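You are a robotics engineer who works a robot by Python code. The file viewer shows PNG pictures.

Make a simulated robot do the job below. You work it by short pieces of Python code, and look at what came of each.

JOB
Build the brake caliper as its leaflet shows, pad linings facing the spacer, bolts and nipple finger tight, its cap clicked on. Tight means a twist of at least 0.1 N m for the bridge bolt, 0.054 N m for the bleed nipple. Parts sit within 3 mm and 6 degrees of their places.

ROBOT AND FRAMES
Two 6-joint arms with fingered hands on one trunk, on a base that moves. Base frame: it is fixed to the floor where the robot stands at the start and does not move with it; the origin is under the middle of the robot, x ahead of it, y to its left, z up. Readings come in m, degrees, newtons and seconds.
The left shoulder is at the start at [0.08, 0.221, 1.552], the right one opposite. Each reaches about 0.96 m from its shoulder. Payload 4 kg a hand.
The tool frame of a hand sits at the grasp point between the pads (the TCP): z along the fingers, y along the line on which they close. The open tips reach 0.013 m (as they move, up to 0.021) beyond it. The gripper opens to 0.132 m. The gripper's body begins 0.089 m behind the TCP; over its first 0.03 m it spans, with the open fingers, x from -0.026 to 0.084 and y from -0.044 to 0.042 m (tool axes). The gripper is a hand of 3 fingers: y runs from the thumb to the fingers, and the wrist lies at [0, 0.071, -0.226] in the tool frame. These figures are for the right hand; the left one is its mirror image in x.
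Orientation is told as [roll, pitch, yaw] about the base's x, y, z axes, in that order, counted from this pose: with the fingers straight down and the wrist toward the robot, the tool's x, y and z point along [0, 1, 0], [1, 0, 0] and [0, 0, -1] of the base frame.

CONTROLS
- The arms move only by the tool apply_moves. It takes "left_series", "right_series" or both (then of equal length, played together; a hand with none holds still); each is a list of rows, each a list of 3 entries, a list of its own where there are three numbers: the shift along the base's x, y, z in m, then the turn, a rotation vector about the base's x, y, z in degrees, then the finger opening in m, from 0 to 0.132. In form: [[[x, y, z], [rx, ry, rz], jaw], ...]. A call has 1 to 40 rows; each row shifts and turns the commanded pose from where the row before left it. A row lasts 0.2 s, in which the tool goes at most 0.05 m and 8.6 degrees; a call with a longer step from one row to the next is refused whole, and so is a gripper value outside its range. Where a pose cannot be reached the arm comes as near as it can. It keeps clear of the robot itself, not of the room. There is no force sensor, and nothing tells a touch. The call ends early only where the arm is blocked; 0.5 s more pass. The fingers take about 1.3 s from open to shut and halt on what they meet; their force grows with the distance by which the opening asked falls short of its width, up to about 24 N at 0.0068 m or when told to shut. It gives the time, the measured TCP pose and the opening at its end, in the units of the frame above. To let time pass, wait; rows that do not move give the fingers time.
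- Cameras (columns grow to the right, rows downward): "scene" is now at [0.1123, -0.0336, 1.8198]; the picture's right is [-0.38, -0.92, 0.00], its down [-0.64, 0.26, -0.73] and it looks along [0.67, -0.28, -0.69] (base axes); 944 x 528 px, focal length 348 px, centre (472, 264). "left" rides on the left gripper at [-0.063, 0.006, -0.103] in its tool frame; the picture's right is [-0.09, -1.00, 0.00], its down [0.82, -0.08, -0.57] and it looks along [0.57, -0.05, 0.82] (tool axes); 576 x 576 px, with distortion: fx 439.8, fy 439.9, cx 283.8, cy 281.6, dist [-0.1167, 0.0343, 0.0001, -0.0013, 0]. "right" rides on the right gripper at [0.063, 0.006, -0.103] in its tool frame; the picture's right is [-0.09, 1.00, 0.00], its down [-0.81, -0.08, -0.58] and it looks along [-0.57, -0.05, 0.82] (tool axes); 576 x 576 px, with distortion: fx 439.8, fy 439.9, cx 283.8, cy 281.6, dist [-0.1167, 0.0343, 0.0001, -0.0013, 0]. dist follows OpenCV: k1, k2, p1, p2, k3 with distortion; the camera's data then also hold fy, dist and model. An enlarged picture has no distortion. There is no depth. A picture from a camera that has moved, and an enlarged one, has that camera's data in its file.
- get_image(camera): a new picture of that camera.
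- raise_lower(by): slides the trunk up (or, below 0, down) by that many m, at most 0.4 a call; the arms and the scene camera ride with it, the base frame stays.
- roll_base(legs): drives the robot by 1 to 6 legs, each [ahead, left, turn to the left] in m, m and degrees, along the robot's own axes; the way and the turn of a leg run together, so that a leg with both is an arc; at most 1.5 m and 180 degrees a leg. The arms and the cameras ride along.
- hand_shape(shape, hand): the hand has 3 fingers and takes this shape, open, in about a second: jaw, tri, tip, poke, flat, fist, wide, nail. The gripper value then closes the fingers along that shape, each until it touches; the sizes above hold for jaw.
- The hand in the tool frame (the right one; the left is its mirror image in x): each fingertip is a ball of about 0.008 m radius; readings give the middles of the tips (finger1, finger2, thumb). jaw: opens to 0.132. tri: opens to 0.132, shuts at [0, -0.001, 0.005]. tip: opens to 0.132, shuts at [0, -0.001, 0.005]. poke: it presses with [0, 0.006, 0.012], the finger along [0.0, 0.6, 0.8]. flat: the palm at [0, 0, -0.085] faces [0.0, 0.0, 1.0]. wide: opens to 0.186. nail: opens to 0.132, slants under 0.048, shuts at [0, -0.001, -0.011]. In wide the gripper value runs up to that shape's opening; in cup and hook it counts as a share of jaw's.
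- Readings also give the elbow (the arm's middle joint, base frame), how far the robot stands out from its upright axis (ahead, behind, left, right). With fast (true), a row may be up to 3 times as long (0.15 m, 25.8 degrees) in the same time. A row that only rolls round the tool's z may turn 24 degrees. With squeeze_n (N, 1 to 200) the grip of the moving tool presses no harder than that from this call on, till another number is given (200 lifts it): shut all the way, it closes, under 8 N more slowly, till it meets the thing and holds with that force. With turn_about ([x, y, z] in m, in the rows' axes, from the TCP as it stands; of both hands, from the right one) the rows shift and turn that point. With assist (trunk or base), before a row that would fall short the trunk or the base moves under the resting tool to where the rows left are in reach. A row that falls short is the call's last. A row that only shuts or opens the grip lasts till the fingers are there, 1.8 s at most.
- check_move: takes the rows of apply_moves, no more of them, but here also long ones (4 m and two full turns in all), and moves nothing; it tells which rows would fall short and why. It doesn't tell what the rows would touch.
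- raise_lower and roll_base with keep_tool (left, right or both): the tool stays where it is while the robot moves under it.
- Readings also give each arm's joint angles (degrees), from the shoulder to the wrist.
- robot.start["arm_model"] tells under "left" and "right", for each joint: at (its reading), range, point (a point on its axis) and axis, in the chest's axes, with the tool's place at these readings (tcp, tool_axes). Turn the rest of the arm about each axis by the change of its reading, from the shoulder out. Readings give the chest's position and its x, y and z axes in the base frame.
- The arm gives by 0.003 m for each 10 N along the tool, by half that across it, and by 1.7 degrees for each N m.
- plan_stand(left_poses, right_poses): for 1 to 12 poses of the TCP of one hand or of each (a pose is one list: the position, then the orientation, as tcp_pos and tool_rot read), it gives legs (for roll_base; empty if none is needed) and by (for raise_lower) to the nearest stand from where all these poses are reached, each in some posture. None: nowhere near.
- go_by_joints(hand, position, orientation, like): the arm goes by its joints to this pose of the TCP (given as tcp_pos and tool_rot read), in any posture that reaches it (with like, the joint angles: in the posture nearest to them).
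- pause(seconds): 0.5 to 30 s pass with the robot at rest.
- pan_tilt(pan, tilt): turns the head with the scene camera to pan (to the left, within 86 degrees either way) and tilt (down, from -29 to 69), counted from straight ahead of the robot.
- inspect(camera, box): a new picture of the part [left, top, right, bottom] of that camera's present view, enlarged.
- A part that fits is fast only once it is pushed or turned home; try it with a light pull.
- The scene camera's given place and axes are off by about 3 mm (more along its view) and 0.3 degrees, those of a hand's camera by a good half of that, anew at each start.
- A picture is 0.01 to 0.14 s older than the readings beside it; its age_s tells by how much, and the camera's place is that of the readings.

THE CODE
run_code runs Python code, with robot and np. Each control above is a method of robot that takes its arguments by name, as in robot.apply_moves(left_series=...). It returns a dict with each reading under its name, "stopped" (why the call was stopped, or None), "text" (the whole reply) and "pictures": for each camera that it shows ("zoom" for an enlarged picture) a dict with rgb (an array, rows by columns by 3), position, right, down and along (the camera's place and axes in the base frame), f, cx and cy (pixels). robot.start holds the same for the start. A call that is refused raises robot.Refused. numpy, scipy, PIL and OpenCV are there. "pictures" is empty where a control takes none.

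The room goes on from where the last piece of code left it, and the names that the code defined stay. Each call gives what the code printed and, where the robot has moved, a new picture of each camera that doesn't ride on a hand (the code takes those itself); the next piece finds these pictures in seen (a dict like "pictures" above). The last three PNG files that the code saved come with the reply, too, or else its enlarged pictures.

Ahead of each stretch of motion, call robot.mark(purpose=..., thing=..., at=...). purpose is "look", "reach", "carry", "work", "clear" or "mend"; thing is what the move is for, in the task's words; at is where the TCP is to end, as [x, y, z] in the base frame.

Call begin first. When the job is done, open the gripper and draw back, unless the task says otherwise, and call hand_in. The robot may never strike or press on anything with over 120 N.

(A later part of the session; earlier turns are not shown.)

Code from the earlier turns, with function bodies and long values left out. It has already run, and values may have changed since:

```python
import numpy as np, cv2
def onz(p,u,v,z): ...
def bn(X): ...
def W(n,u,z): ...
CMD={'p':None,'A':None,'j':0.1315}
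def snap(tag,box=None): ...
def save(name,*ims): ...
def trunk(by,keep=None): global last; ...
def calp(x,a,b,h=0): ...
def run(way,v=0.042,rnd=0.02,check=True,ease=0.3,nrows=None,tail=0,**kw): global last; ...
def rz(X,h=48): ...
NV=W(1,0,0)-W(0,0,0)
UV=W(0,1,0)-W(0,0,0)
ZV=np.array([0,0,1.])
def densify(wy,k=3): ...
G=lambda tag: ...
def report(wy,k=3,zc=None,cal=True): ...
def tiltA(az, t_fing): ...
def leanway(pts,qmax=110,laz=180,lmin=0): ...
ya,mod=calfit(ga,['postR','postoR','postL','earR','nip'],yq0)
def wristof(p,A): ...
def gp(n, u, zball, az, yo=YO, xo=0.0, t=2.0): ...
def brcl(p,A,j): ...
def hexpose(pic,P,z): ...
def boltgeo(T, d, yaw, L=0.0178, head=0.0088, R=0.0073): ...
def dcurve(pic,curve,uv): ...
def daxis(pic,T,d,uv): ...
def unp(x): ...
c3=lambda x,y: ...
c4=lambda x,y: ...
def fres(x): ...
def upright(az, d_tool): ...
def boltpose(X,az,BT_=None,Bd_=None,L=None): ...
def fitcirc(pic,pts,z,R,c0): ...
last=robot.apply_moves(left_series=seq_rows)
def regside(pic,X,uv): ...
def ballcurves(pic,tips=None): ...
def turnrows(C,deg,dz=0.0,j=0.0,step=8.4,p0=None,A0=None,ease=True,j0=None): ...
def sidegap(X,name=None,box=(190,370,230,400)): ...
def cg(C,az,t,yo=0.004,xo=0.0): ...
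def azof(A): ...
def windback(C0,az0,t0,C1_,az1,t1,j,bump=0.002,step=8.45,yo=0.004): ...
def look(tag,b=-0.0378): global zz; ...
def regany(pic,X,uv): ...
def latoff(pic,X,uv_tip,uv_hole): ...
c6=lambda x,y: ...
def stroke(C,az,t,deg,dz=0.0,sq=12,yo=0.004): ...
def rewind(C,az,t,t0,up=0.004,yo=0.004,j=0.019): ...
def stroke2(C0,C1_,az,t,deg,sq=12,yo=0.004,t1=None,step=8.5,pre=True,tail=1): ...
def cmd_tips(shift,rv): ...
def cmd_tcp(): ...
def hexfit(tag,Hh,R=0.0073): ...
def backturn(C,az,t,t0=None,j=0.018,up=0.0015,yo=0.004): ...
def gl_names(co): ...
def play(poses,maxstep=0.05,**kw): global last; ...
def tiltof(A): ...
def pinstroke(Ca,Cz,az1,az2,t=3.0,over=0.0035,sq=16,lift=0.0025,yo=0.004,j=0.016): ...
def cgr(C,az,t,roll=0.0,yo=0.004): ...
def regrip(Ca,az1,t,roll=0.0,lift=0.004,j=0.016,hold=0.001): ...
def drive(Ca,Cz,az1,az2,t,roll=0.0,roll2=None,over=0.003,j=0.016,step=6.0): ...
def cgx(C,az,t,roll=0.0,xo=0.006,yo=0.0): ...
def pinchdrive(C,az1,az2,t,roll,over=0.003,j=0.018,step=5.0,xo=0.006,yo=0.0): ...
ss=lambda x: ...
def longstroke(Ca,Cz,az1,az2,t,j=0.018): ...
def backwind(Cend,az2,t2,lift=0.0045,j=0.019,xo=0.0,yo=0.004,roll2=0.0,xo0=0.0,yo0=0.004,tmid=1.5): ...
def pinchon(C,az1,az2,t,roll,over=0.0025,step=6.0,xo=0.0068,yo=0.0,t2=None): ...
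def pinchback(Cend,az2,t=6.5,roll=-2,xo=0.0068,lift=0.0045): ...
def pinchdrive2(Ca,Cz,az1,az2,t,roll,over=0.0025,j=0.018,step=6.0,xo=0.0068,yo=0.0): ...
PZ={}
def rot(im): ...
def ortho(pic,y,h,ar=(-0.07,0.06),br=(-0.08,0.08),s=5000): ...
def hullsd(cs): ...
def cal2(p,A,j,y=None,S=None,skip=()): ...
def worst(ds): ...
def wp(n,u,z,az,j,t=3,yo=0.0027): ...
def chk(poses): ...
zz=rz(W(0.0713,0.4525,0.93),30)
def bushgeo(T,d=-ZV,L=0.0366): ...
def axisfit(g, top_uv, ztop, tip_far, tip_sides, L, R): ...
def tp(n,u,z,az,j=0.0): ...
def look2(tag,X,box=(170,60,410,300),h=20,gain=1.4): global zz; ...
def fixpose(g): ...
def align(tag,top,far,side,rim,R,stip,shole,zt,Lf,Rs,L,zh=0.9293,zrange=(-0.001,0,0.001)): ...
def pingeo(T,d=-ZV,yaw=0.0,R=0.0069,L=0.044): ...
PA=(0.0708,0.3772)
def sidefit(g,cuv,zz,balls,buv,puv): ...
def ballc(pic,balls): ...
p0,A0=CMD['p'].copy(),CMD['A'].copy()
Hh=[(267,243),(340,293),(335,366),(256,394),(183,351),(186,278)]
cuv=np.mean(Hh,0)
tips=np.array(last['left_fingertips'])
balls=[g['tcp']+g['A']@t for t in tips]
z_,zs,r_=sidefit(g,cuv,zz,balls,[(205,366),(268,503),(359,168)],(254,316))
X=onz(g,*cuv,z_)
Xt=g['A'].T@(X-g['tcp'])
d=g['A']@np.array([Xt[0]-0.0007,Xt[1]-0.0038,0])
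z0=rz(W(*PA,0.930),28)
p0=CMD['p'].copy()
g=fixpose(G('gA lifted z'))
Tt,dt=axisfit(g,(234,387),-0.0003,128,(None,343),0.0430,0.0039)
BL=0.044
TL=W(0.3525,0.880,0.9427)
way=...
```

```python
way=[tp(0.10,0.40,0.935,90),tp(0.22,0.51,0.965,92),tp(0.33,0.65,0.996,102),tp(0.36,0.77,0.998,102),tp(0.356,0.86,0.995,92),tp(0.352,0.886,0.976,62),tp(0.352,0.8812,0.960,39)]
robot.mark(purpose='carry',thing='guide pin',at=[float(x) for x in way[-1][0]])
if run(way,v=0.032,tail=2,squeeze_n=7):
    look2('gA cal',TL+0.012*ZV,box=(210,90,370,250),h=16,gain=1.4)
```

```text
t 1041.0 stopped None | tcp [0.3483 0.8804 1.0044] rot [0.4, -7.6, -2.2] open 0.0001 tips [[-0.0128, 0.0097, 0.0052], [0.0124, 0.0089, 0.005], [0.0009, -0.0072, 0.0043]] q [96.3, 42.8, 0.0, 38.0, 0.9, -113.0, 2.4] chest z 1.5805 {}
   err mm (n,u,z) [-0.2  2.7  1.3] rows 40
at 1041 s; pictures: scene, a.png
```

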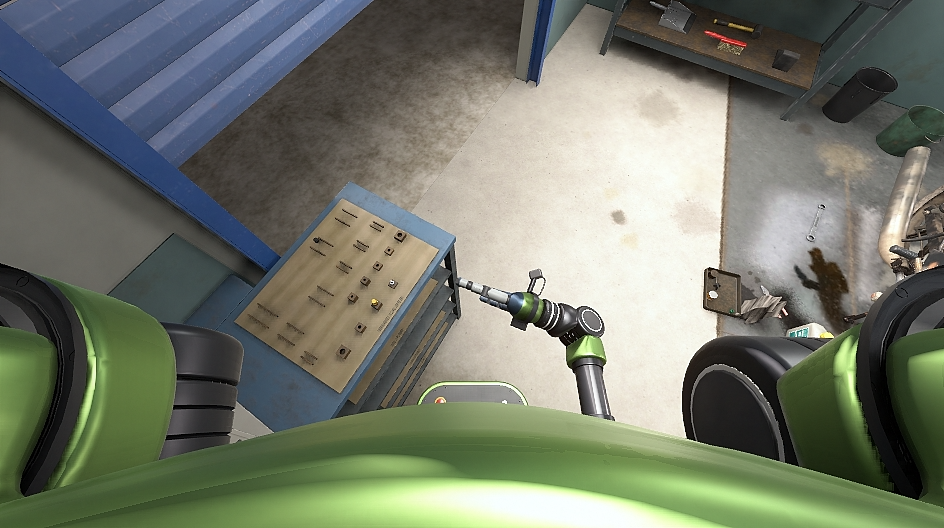

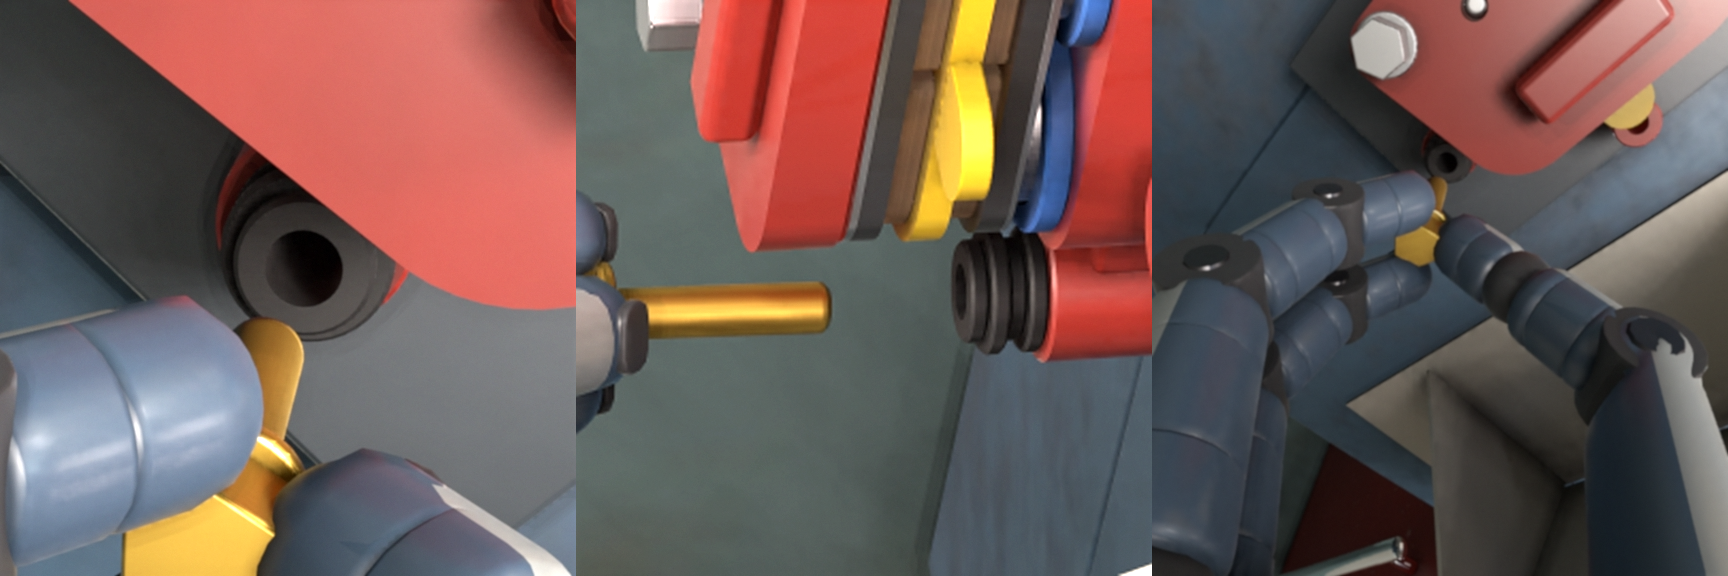

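```python
for zh in (0.9427,0.941):
    Hh=align('gA cal',(197,565),319,303,[(266,268),(342,268),(304,230),(304,306)],0.0043,(828-576,307),(962-576,288),-0.0003,0.043,0.0039,BL,zh=zh,zrange=(0,))
```

```text
[ 0.5  5.1 -0.3] [ 0.7 -7. ] off [  0.2  -2.7 -18.8] lat pred 1.9 side [  1.7 -21.1] world tilt [-0.3  1.2]
hole [0.3532 0.8781 0.9427]
[ 0.5  5.1 -0.3] [ 0.7 -7. ] off [ -0.1  -2.2 -20.5] lat pred 1.3 side [  1.7 -21.1] world tilt [-0.3  1.2]
hole [0.353  0.8786 0.941 ]
at 1041 s; pictures: none, as the robot has not moved
```

```python
A0=CMD['A'].copy(); p1=CMD['p']+0.0002*NV-0.0018*UV
robot.mark(purpose='carry',thing='guide pin',at=[float(x) for x in p1-0.045*ZV])
play([(p1-0.002*ZV,A0,0.0),(p1-0.005*ZV,A0,0.0)]); trunk(-0.012,'right'); look2('gA in0',TL+0.012*ZV,box=(220,130,340,250),h=16,gain=1.6)
```

```text
t 1041.7 stopped None | tcp [0.3475 0.8761 0.9995] rot [0.4, -7.6, -2.2] open 0.0001 tips [[-0.0128, 0.0097, 0.0052], [0.0124, 0.0089, 0.005], [0.0009, -0.0072, 0.0043]] q [96.1, 42.9, 0.0, 37.0, 1.0, -112.2, 2.6] chest z 1.5805 {}
   err mm [-1.2  0.2  1.4]
t 1042.8 stopped None | tcp [0.348  0.8766 0.9886] rot [0.4, -7.8, -2.2] open 0.0003 tips [[-0.0128, 0.0097, 0.0052], [0.0124, 0.0089, 0.005], [0.0009, -0.0072, 0.0043]] q [96.1, 43.4, 0.0, 35.7, 1.0, -111.3, 2.6] chest z 1.5714 {}
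   err mm [-0.7  0.7  2.5] [-0.823, 0.017]
at 1043 s; pictures: scene, a.png
```

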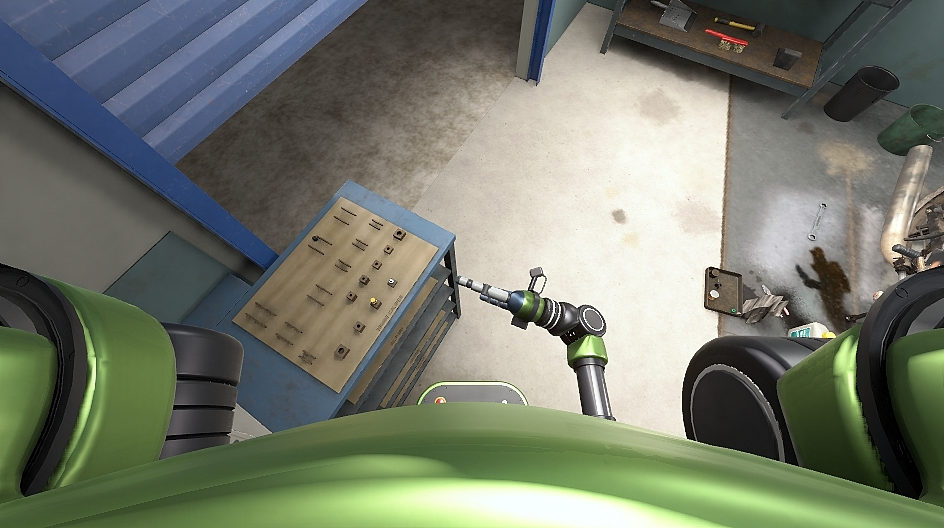

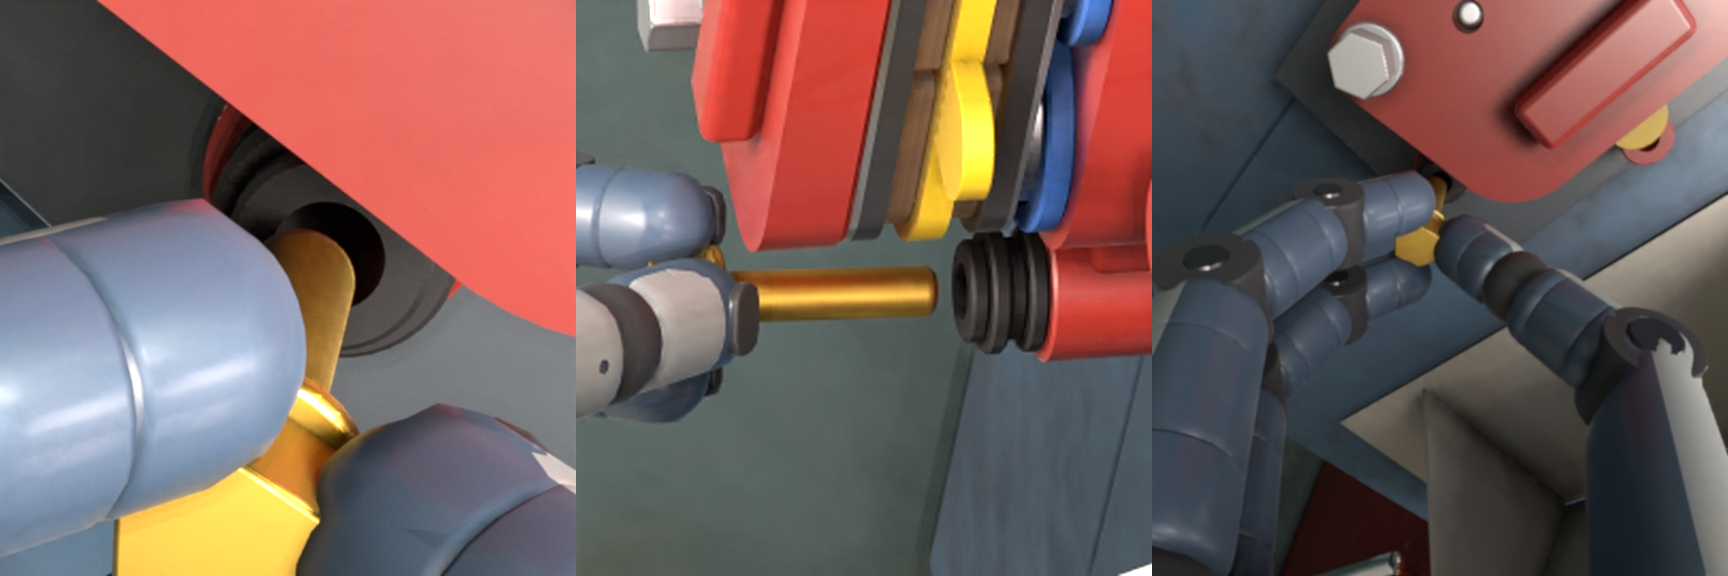

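```python
for zh in (0.9427,0.941):
    Hh=align('gA in0',(215,561),229,355,[(328,202),(384,258),(286,220),(366,219),(362,298)],0.0043,(935-576,291),(962-576,288),-0.0003,0.043,0.0039,BL,zh=zh,zrange=(0,))
```

```text
[ 0.5  5.1 -0.3] [ 0.7 -6.7] off [-0.8 -1.1 -3. ] lat pred 0.1 side [ 0.2 -4.3] world tilt [-0.   1.5]
hole [0.3528 0.8792 0.9427]
[ 0.5  5.1 -0.3] [ 0.7 -6.7] off [-1.1 -0.5 -4.7] lat pred -0.5 side [ 0.2 -4.3] world tilt [-0.   1.5]
hole [0.3525 0.8798 0.941 ]
at 1043 s; pictures: none, as the robot has not moved
```

```python
p1=CMD['p']-0.0007*NV-0.0009*UV
robot.mark(purpose='work',thing='guide pin',at=[float(x) for x in p1-0.033*ZV])
play([(p1,A0,0.0)]); trunk(-0.013,'right'); look2('gA in1',TL+0.012*ZV,box=(220,130,340,250),h=16,gain=1.6)
```

```text
t 1043.4 stopped None | tcp [0.3488 0.8767 0.9879] rot [0.4, -7.6, -2.3] open 0.0003 tips [[-0.0128, 0.0097, 0.0052], [0.0124, 0.0089, 0.005], [0.0009, -0.0072, 0.0043]] q [96.1, 43.1, 0.0, 36.2, 1.0, -111.6, 2.6] chest z 1.5714 {}
   err mm [0.8 1.7 1.8]
t 1044.3 stopped None | tcp [0.3478 0.8761 0.9763] rot [0.4, -7.7, -2.2] open 0.0003 tips [[-0.0128, 0.0097, 0.0052], [0.0124, 0.0089, 0.005], [0.0009, -0.0072, 0.0043]] q [96.0, 42.8, 0.0, 37.0, 1.0, -112.0, 2.7] chest z 1.5575 {}
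   err mm [-0.2  1.1  3.2] [-0.81, 0.03]
at 1044 s; pictures: scene, a.png
```

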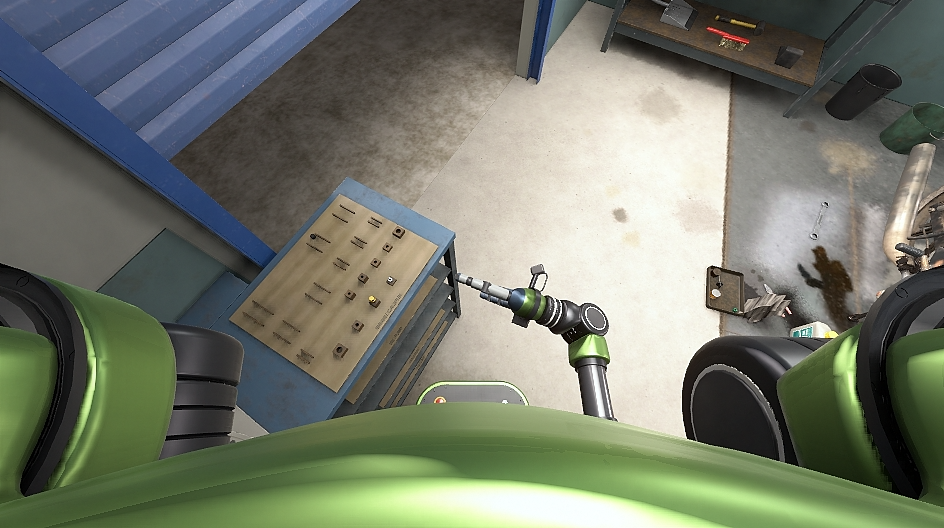

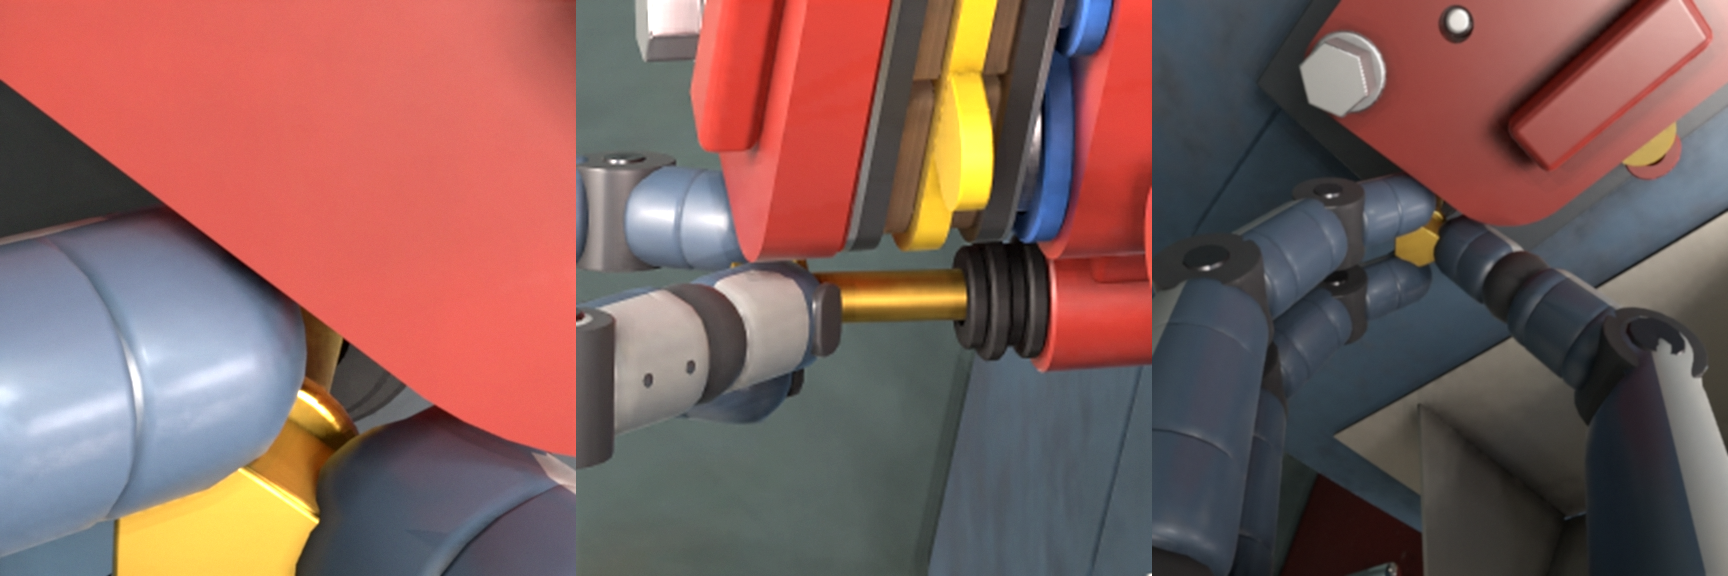

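```python
trunk(-0.020,'right'); look2('gA in2',TL+0.012*ZV,box=(200,150,360,310),h=16,gain=1.6)
```

```text
t 1045.2 stopped None | tcp [0.3482 0.8759 0.9542] rot [0.5, -7.7, -2.2] open 0.0001 tips [[-0.012, 0.0056, 0.0042], [0.012, 0.0069, 0.0037], [0.0003, -0.0035, 0.0017]] q [96.1, 43.0, 0.0, 36.6, 1.0, -111.8, 2.6] chest z 1.5377 {}
   err mm [0.2 0.9 1.1] [-0.79, 0.05]
at 1045 s; pictures: scene, a.png
```

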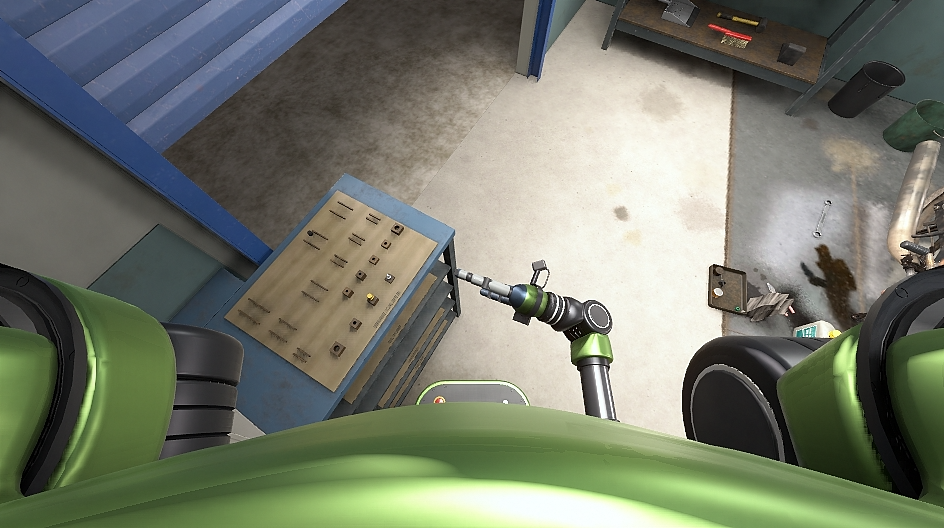

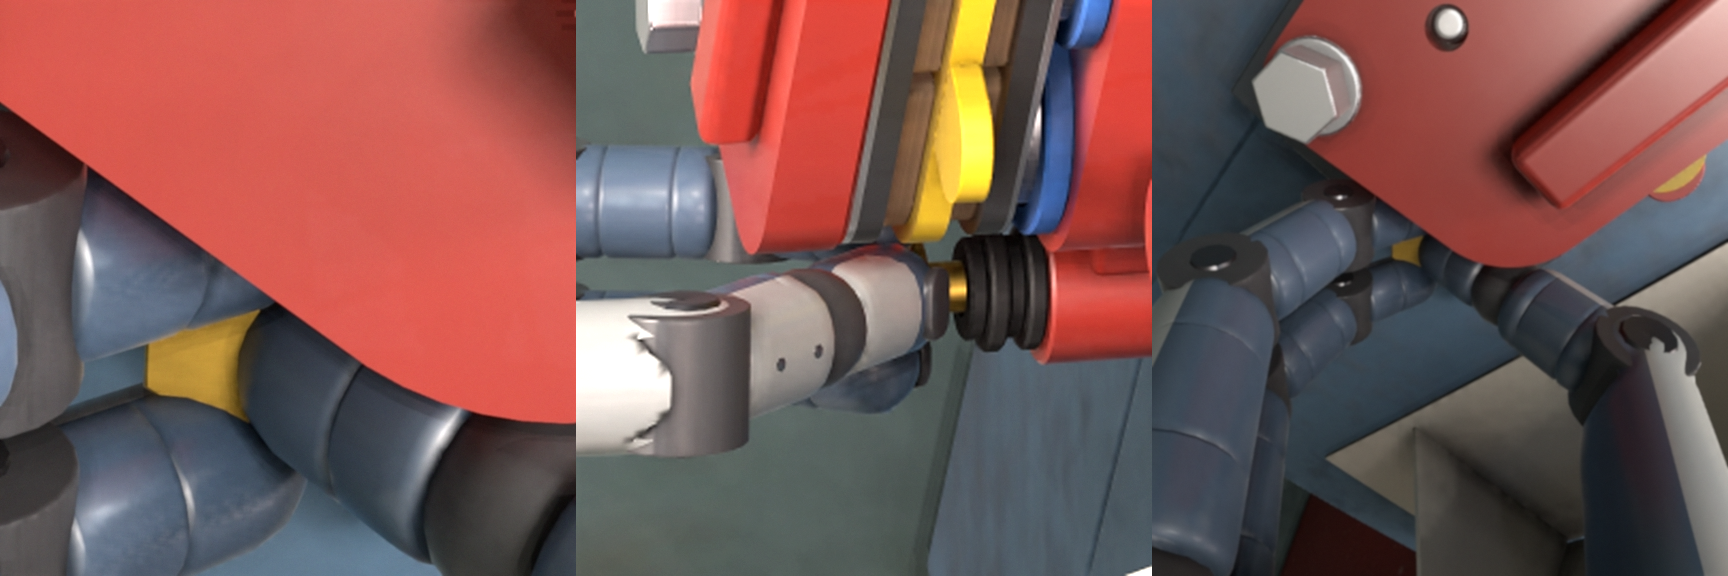

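```python
p0=CMD['p'].copy(); d=A0@np.array([0,0.001,0])+0.0006*UV; d[2]=0
ps=[(p0+d*0.5,A0,0.012),(p0+d+0.002*ZV,A0,0.014),(p0+d+0.007*ZV,A0,0.014)]
print(chk(ps)[:60])
play(ps); look2('gA rel',TL+0.012*ZV,box=(200,150,360,310),h=16,gain=1.6)
```

```text
every row is in reach
left fingertips at the last pose, as n
t 1047.3 stopped None | tcp [0.3474 0.8767 0.9621] rot [0.4, -7.7, -2.2] open 0.0144 tips [[-0.0111, 0.0143, 0.0047], [0.0127, 0.0153, 0.0049], [-0.0001, -0.0162, 0.0043]] q [96.1, 42.7, 0.0, 38.3, 1.0, -113.2, 2.6] chest z 1.5379 {}
   err mm [-1.4  0.5  2. ]
at 1047 s; pictures: scene, a.png
```

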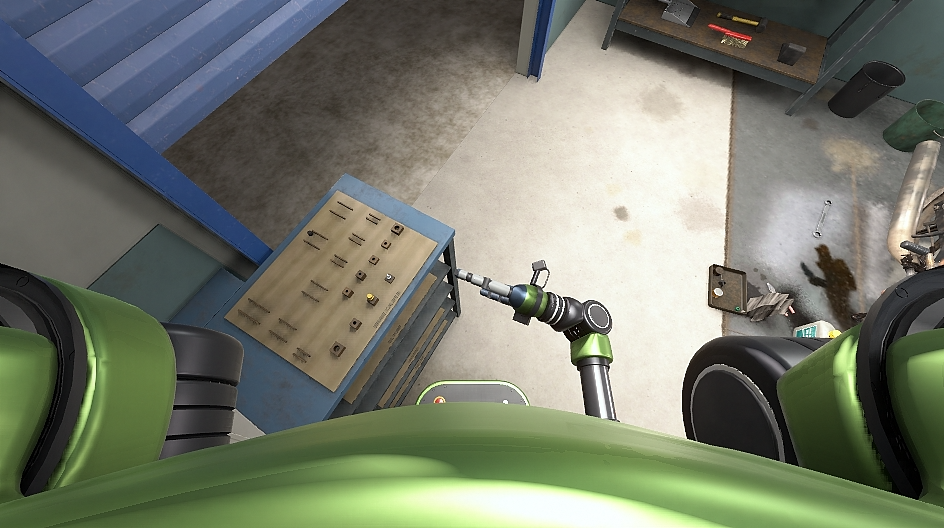

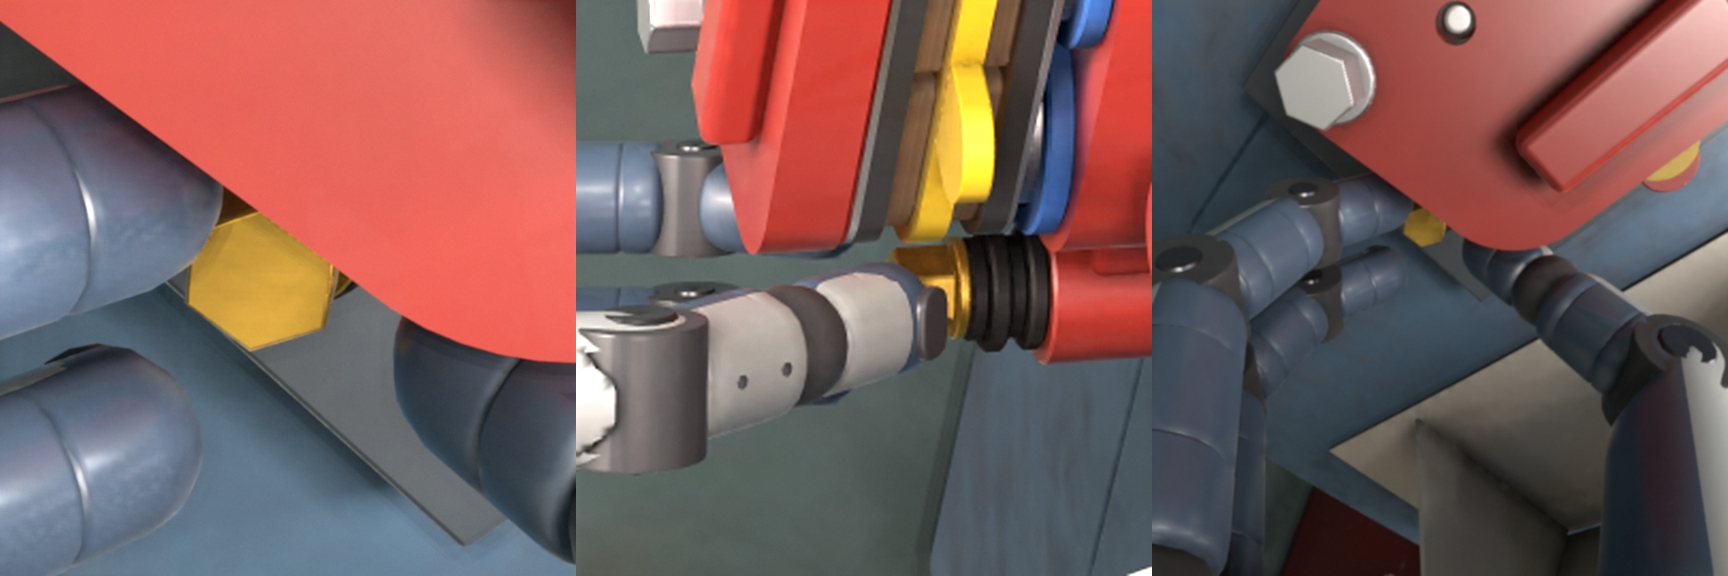

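```python
p0=CMD['p'].copy(); A1=tiltA(39,8.5); p1=p0+0.0035*ZV+0.0008*UV
ps=[(p1,A1,0.012),(p1,A1,0.0),(p1-0.003*ZV,A1,0.0),(p1-0.0065*ZV,A1,0.0),(p1-0.0065*ZV,A1,0.0)]
t=chk(ps); print(t[:60],worst([cal2(p,A,-0.008,ya) for p,A,_ in ps]))
if t.startswith('every'):
    robot.mark(purpose='work',thing='guide pin',at=[float(x) for x in ps[-1][0]])
    play(ps,squeeze_n=12); look2('gA press',TL+0.012*ZV,box=(200,150,360,310),h=16,gain=1.6)
```

```text
every row is in reach
left fingertips at the last pose, as n bridge 1.7 stack 2.6
t 1049.4 stopped None | tcp [0.3489 0.8779 0.9612] rot [-0.2, -9.0, -2.0] open 0.0002 tips [[-0.0122, 0.0025, 0.0037], [0.0128, 0.0022, 0.004], [0.0001, -0.0046, 0.0018]] q [96.4, 41.3, 0.0, 40.5, 1.4, -112.7, 2.2] chest z 1.5376 {}
   err mm [0.1 0.9 4.1]
at 1049 s; pictures: scene, a.png
```

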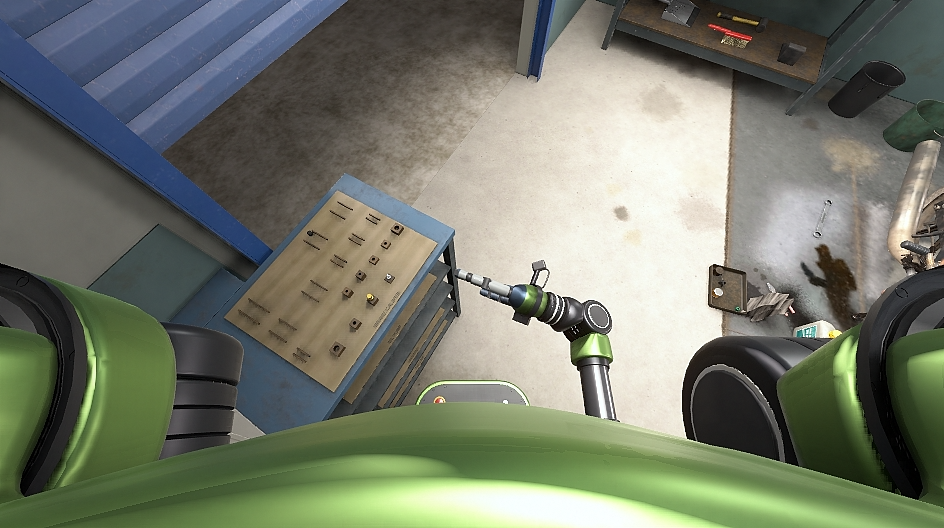

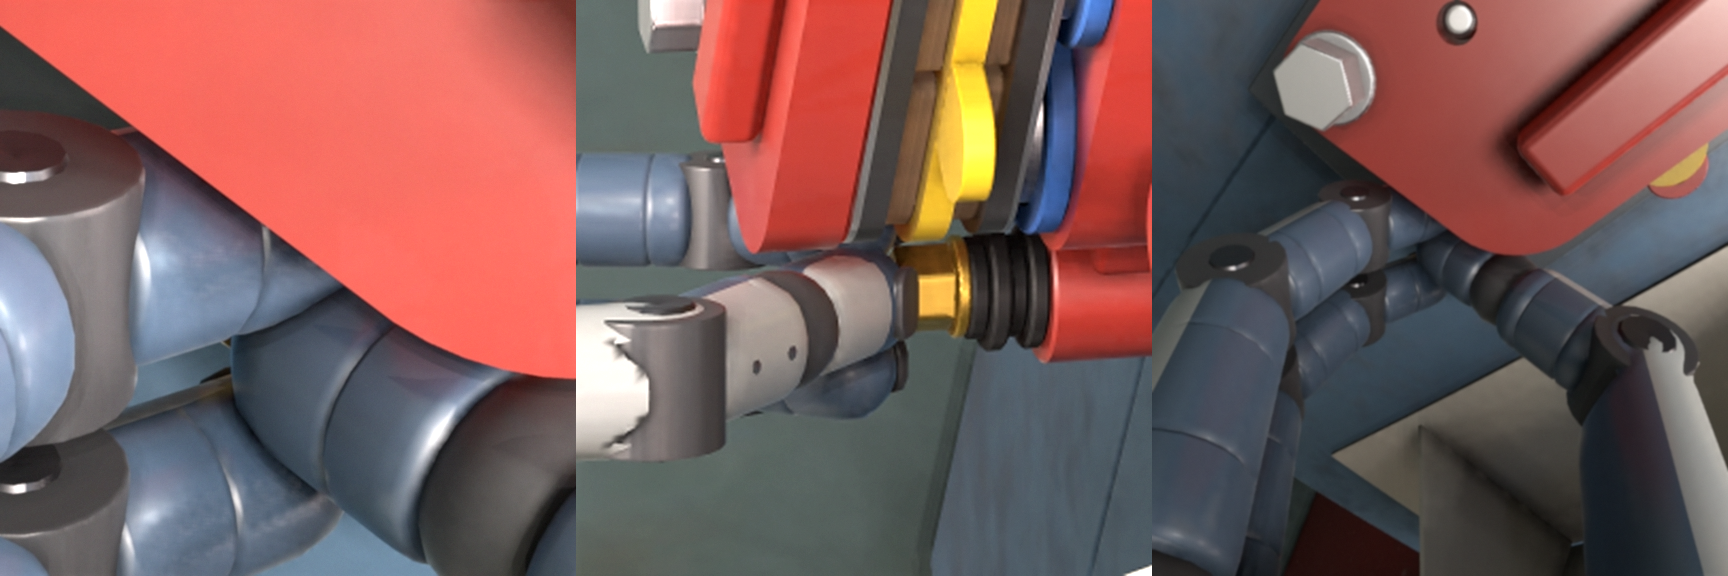

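```python
p0,A0=CMD['p'].copy(),CMD['A'].copy()
robot.mark(purpose='clear',thing='guide pin',at=[float(x) for x in p0+0.052*ZV])
play([(p0+0.005*ZV,A0,0.003),(p0+0.007*ZV+0.001*UV,A0,0.010)]); trunk(0.044,'right')
g=fixpose(G('gA hov')); PBp=bn(onz(g,1666-1152,240,0.9342)); print(PBp)
PB=(0.0706,0.3032)
way=[wp(0.355,0.868,1.012,62,0.02,11),wp(0.36,0.79,1.012,92,0.022,9),wp(0.335,0.65,1.010,97,0.022,6),wp(0.21,0.45,0.985,92,0.022,5),wp(0.10,0.325,0.968,90,0.022,5,0.004),wp(*PB,0.958,90,0.022,5,0.004),wp(*PB,0.949,90,0.022,5,0.004)]
report([(CMD['p'],CMD['A'],0)]+way,2,cal=False); print(worst([cal2(p,A,j,ya) for p,A,j in densify([(CMD['p'],CMD['A'],0.01)]+way,5)]))
robot.mark(purpose='reach',thing='guide pin',at=[float(x) for x in way[-1][0]])
if run(way,v=0.042,tail=2):
    look2('gB hov',W(*PB,0.935),box=(200,130,360,290),h=28,gain=1.0)
```

```text
t 1050.3 stopped None | tcp [0.3494 0.8785 0.9664] rot [-0.2, -9.0, -2.0] open 0.0097 tips [[-0.012, 0.0119, 0.0049], [0.0123, 0.0124, 0.0051], [-0.0002, -0.0137, 0.0041]] q [96.5, 40.8, 0.0, 42.6, 1.4, -114.3, 2.2] chest z 1.5376 {}
   err mm [0.6 0.5 2.3]
t 1051.7 stopped None | tcp [0.3497 0.8773 1.0094] rot [-0.2, -9.0, -2.0] open 0.01 tips [[-0.0124, 0.0131, 0.0051], [0.0118, 0.0129, 0.0046], [-0.0002, -0.0137, 0.0041]] q [96.4, 40.6, 0.0, 43.5, 1.4, -115.0, 2.2] chest z 1.5778 {}
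   err mm [ 0.9 -0.7  1.3] [-0.834, 0.006]
[0.0734 0.3037 0.9342]
q6 [115, 115, 115, 114, 112, 107, 107, 104, 100, 91, 83, 73, 71, 68, 67, 67]
D [694, 694, 685, 675, 657, 639, 604, 574, 518, 484, 467, 465, 467, 469, 473, 477]
fore [77, 77, 71, 67, 56, 47, 35, 38, 76, 142, 202, 255, 262, 266, 266, 265]
rib 15.0 bridge 20.3
t 1058.7 stopped None | tcp [0.07   0.2998 0.9541] rot [0.0, -5.4, 48.9] open 0.0214 tips [[-0.0121, 0.0185, 0.005], [0.0121, 0.0195, 0.0048], [0.0005, -0.0205, 0.0039]] q [14.8, -17.4, 0.0, 110.0, 25.6, -68.9, 130.3] chest z 1.5787 {}
   err mm (n,u,z) [-0.6  0.9  1.5] rows 31
at 1059 s; pictures: scene, a.png
```

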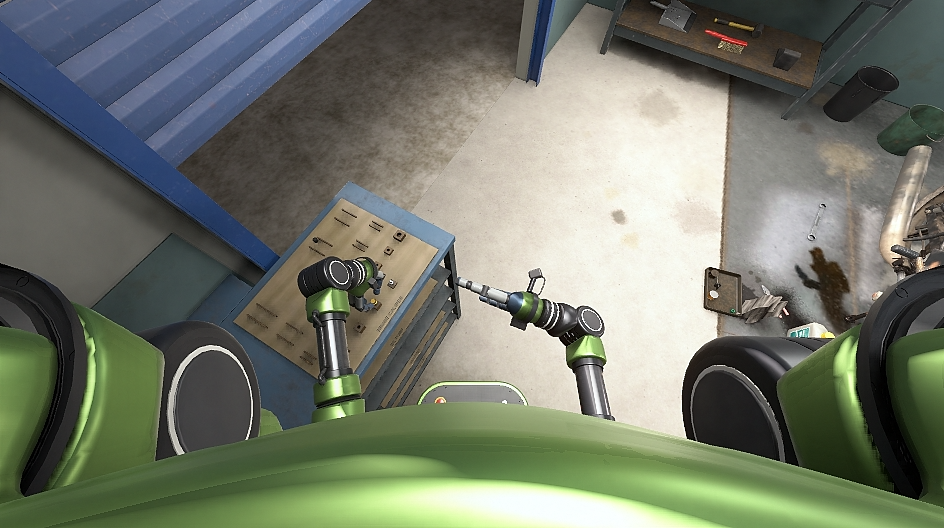

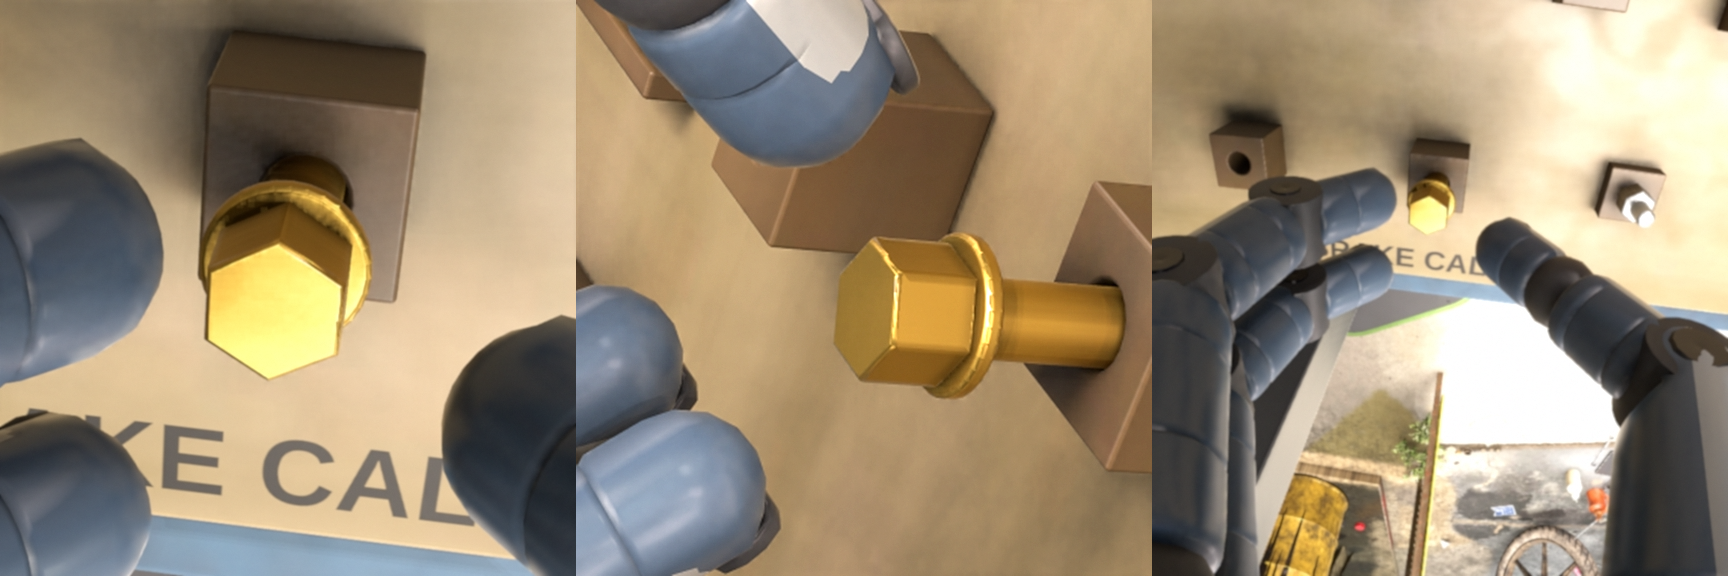

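```python
snap('nip far z',(430,150,540,260)); PZ['nip2']=rz(W(0.068,0.230,0.906),24)
g=fixpose(G('gB hov z')); p0,A0=CMD['p'].copy(),CMD['A'].copy(); d=g['A']@np.array([0.001,-0.0022,0.0203])
play([(p0+d*k,A0,j_) for k,j_ in ((0.2,0.021),(0.55,0.02),(0.85,0.019),(1,0.018),(1,0.018))])
look2('gB low',W(*PB,0.930),box=(200,160,360,320),h=28,gain=1.0)
save('b.png',G('nip far z')['rgb'],PZ['nip2']['rgb'])
```

```text
t 1059.8 stopped None | tcp [0.0692 0.2981 0.9343] rot [0.0, -5.5, 48.8] open 0.0177 tips [[-0.012, 0.0176, 0.0046], [0.012, 0.0161, 0.0053], [-0.0001, -0.0172, 0.004]] q [14.5, -17.2, 0.0, 106.3, 26.1, -65.6, 128.9] chest z 1.5787 {}
   err mm [-0.4 -0.6  2.1]
at 1060 s; pictures: scene, a.png, b.png
```

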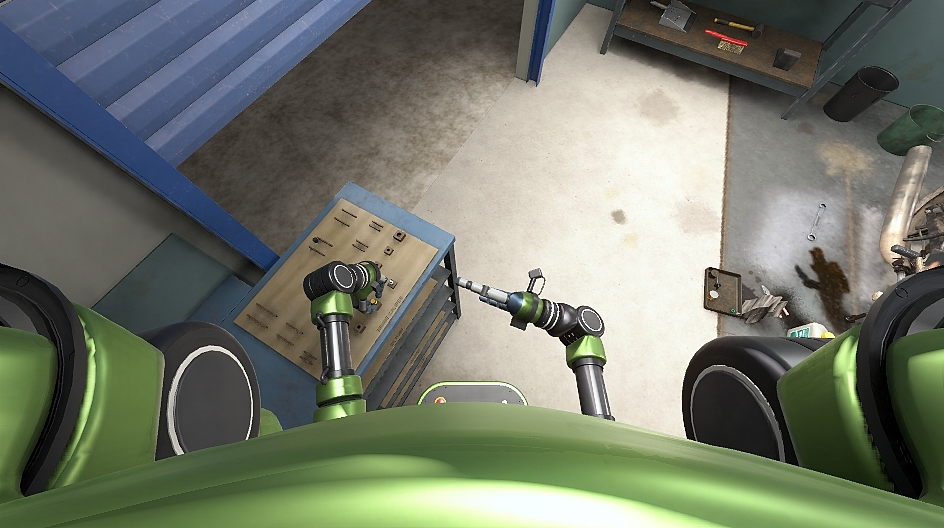

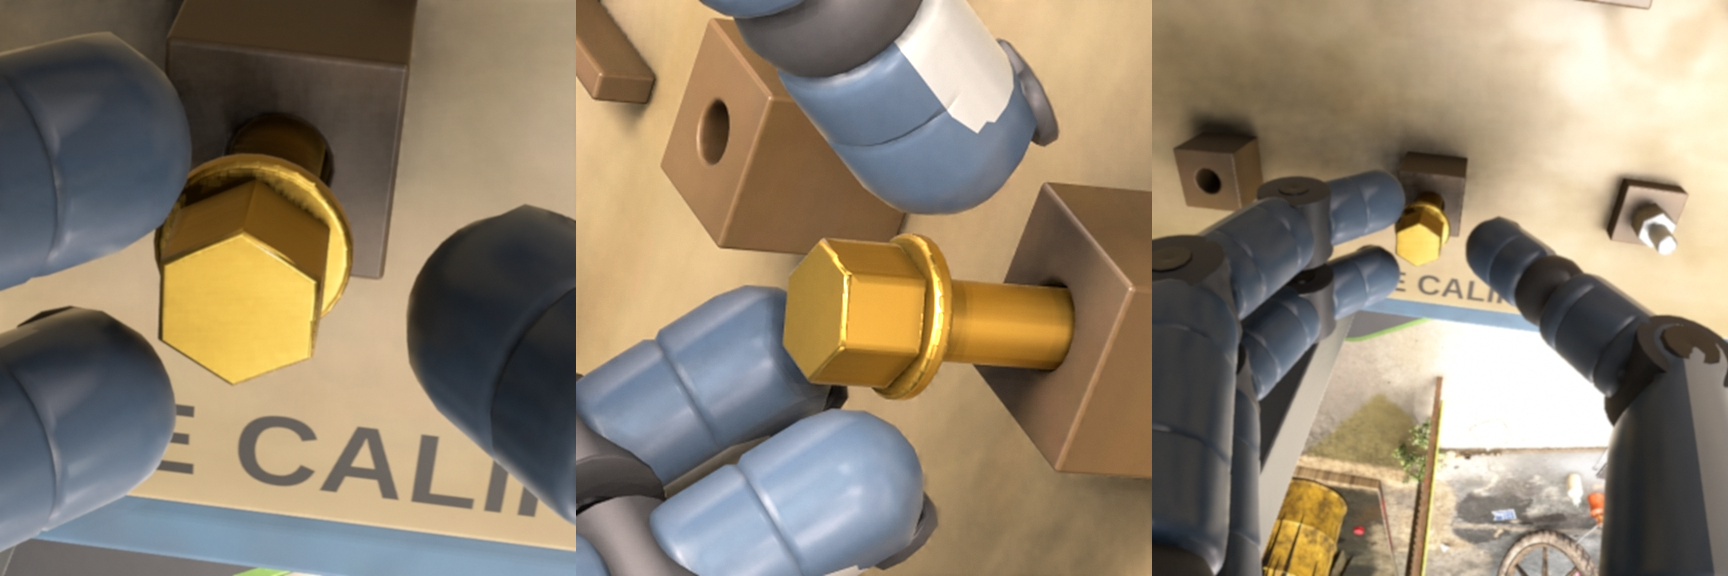

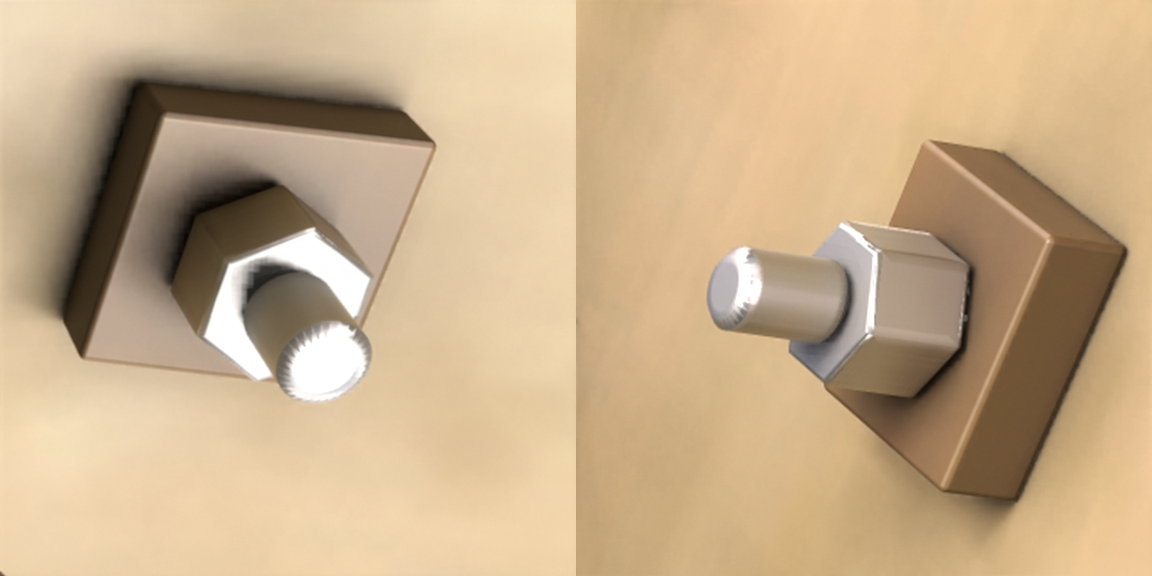

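```python
d=A0@np.array([-0.0002,0.0004,0]); d[2]=-0.0006; p0=CMD['p']+d
play([(p0,A0,0.011),(p0,A0,0.0),(p0,A0,0.0)],squeeze_n=8.2)
snap('gB closed z',(200,160,360,320))
robot.mark(purpose='carry',thing='guide pin',at=[float(x) for x in cg(calp(ya,-0.002,-0.0616,0.02),-38,6)[0]])
play([(p0+z_*ZV,A0,0.0) for z_ in (0.002,0.006,0.012,0.019,0.025,0.028,0.028)])
look2('gB lifted',W(*PB,0.940),box=(200,140,360,300),h=36,gain=1.1)
```

```text
t 1062.1 stopped None | tcp [0.0703 0.3002 0.9343] rot [0.0, -5.5, 48.8] open 0.0019 tips [[-0.0119, 0.0087, 0.0053], [0.0118, 0.008, 0.0055], [-0.0005, -0.0097, 0.0038]] q [14.7, -17.3, 0.0, 106.3, 26.2, -65.6, 128.6] chest z 1.5787 {}
   err mm [0.5 1.2 2.7]
t 1063.8 stopped None | tcp [0.0696 0.2993 0.9618] rot [-0.1, -5.4, 48.8] open 0.0013 tips [[-0.0111, 0.0075, 0.005], [0.0116, 0.0075, 0.0049], [0.0003, -0.0085, 0.0031]] q [14.6, -17.6, 0.0, 111.2, 25.4, -69.7, 130.8] chest z 1.5787 {}
   err mm [-0.2  0.3  2.2]
at 1064 s; pictures: scene, a.png
```

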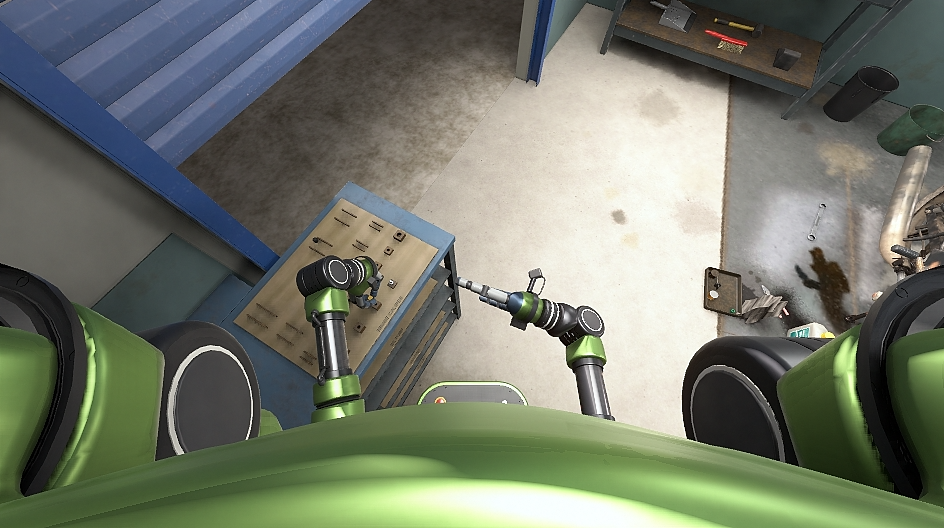

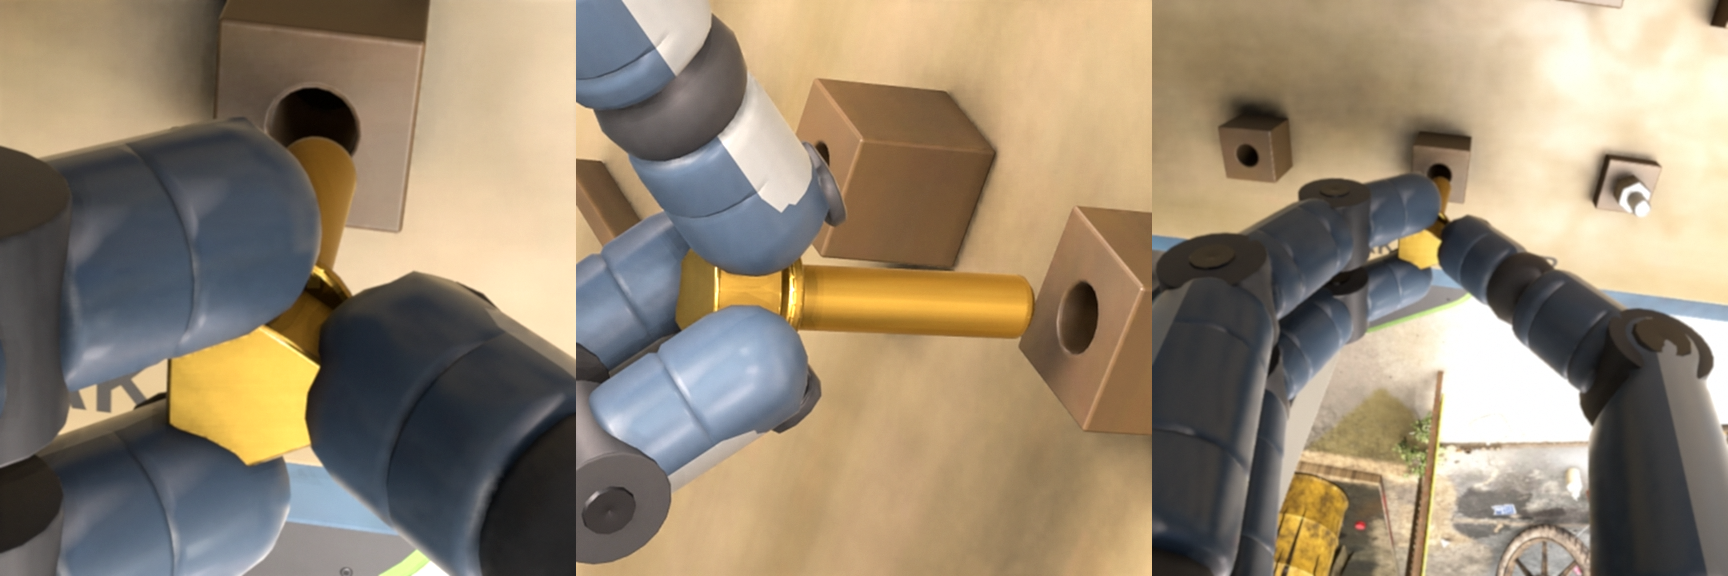

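```python
g=fixpose(G('gB lifted z'))
Tt,dt=axisfit(g,(243,395),-0.0008,137,(None,357),0.0430,0.0039); print(np.round(Tt*1000,1),np.round(np.degrees(np.arcsin(dt[:2])),1),'tip',np.round((Tt+0.044*dt)*1000,1))
BT=Tt.copy(); Bd=dt.copy()
TR=W(0.3515,0.7562,0.9427)
w1=[tp(0.10,0.315,0.930,76)]+leanway([(0.17,0.36,0.978,36,0.0),(0.24,0.44,0.982,-8,0.0)],qmax=107,laz=160)+leanway([(0.30,0.55,0.985,-42,0.0)],qmax=107,laz=175)
way=w1+[tp(0.34,0.66,0.952,-52),tp(0.351,0.735,0.960,-44),tp(0.3515,0.755,0.958,-39)]
report([(CMD['p'],CMD['A'],0)]+way,2,cal=False); print(worst([cal2(p,A,0.002,ya) for p,A,_ in densify(way,5)]),[np.round(wristof(p,A),3) for p,A,_ in way])
print(chk(way)[:100]); print('tip z',[round(float((p+A@(BT+Bd*BL))[2]),3) for p,A,_ in way])
```

```text
[ 0.9  4.3 -0.8] [-0.3 -8.1] tip [ 0.6 -1.9 42.8]
(0.17, 0.36, 0.978, 36) lean 10.0 wrist [0.19  0.415 1.207]
(0.24, 0.44, 0.982, -8) lean 31.0 wrist [0.192 0.473 1.211]
(0.3, 0.55, 0.985, -42) lean 23.0 wrist [0.26  0.511 1.215]
q6 [68, 68, 75, 82, 94, 107, 111, 106, 110, 107, 109, 109, 108, 107, 108, 108]
D [472, 472, 475, 479, 485, 499, 491, 486, 505, 526, 556, 599, 609, 622, 627, 632]
fore [268, 268, 264, 260, 238, 208, 193, 162, 130, 97, 71, 58, 44, 38, 36, 36]
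bridge 16.4 postR 20.8 [array([0.11 , 0.348, 1.206]), array([0.19 , 0.415, 1.207]), array([0.192, 0.473, 1.211]), array([0.26 , 0.511, 1.215]), array([0.359, 0.632, 1.228]), array([0.374, 0.71 , 1.236]), array([0.377, 0.732, 1.234])]
every row is in reach
left fingertips at the last pose, as now bent (base frame): [[1.137, -0.045, 0
tip z [0.93, 0.936, 0.944, 0.945, 0.952, 0.96, 0.958]
at 1064 s; pictures: scene
```

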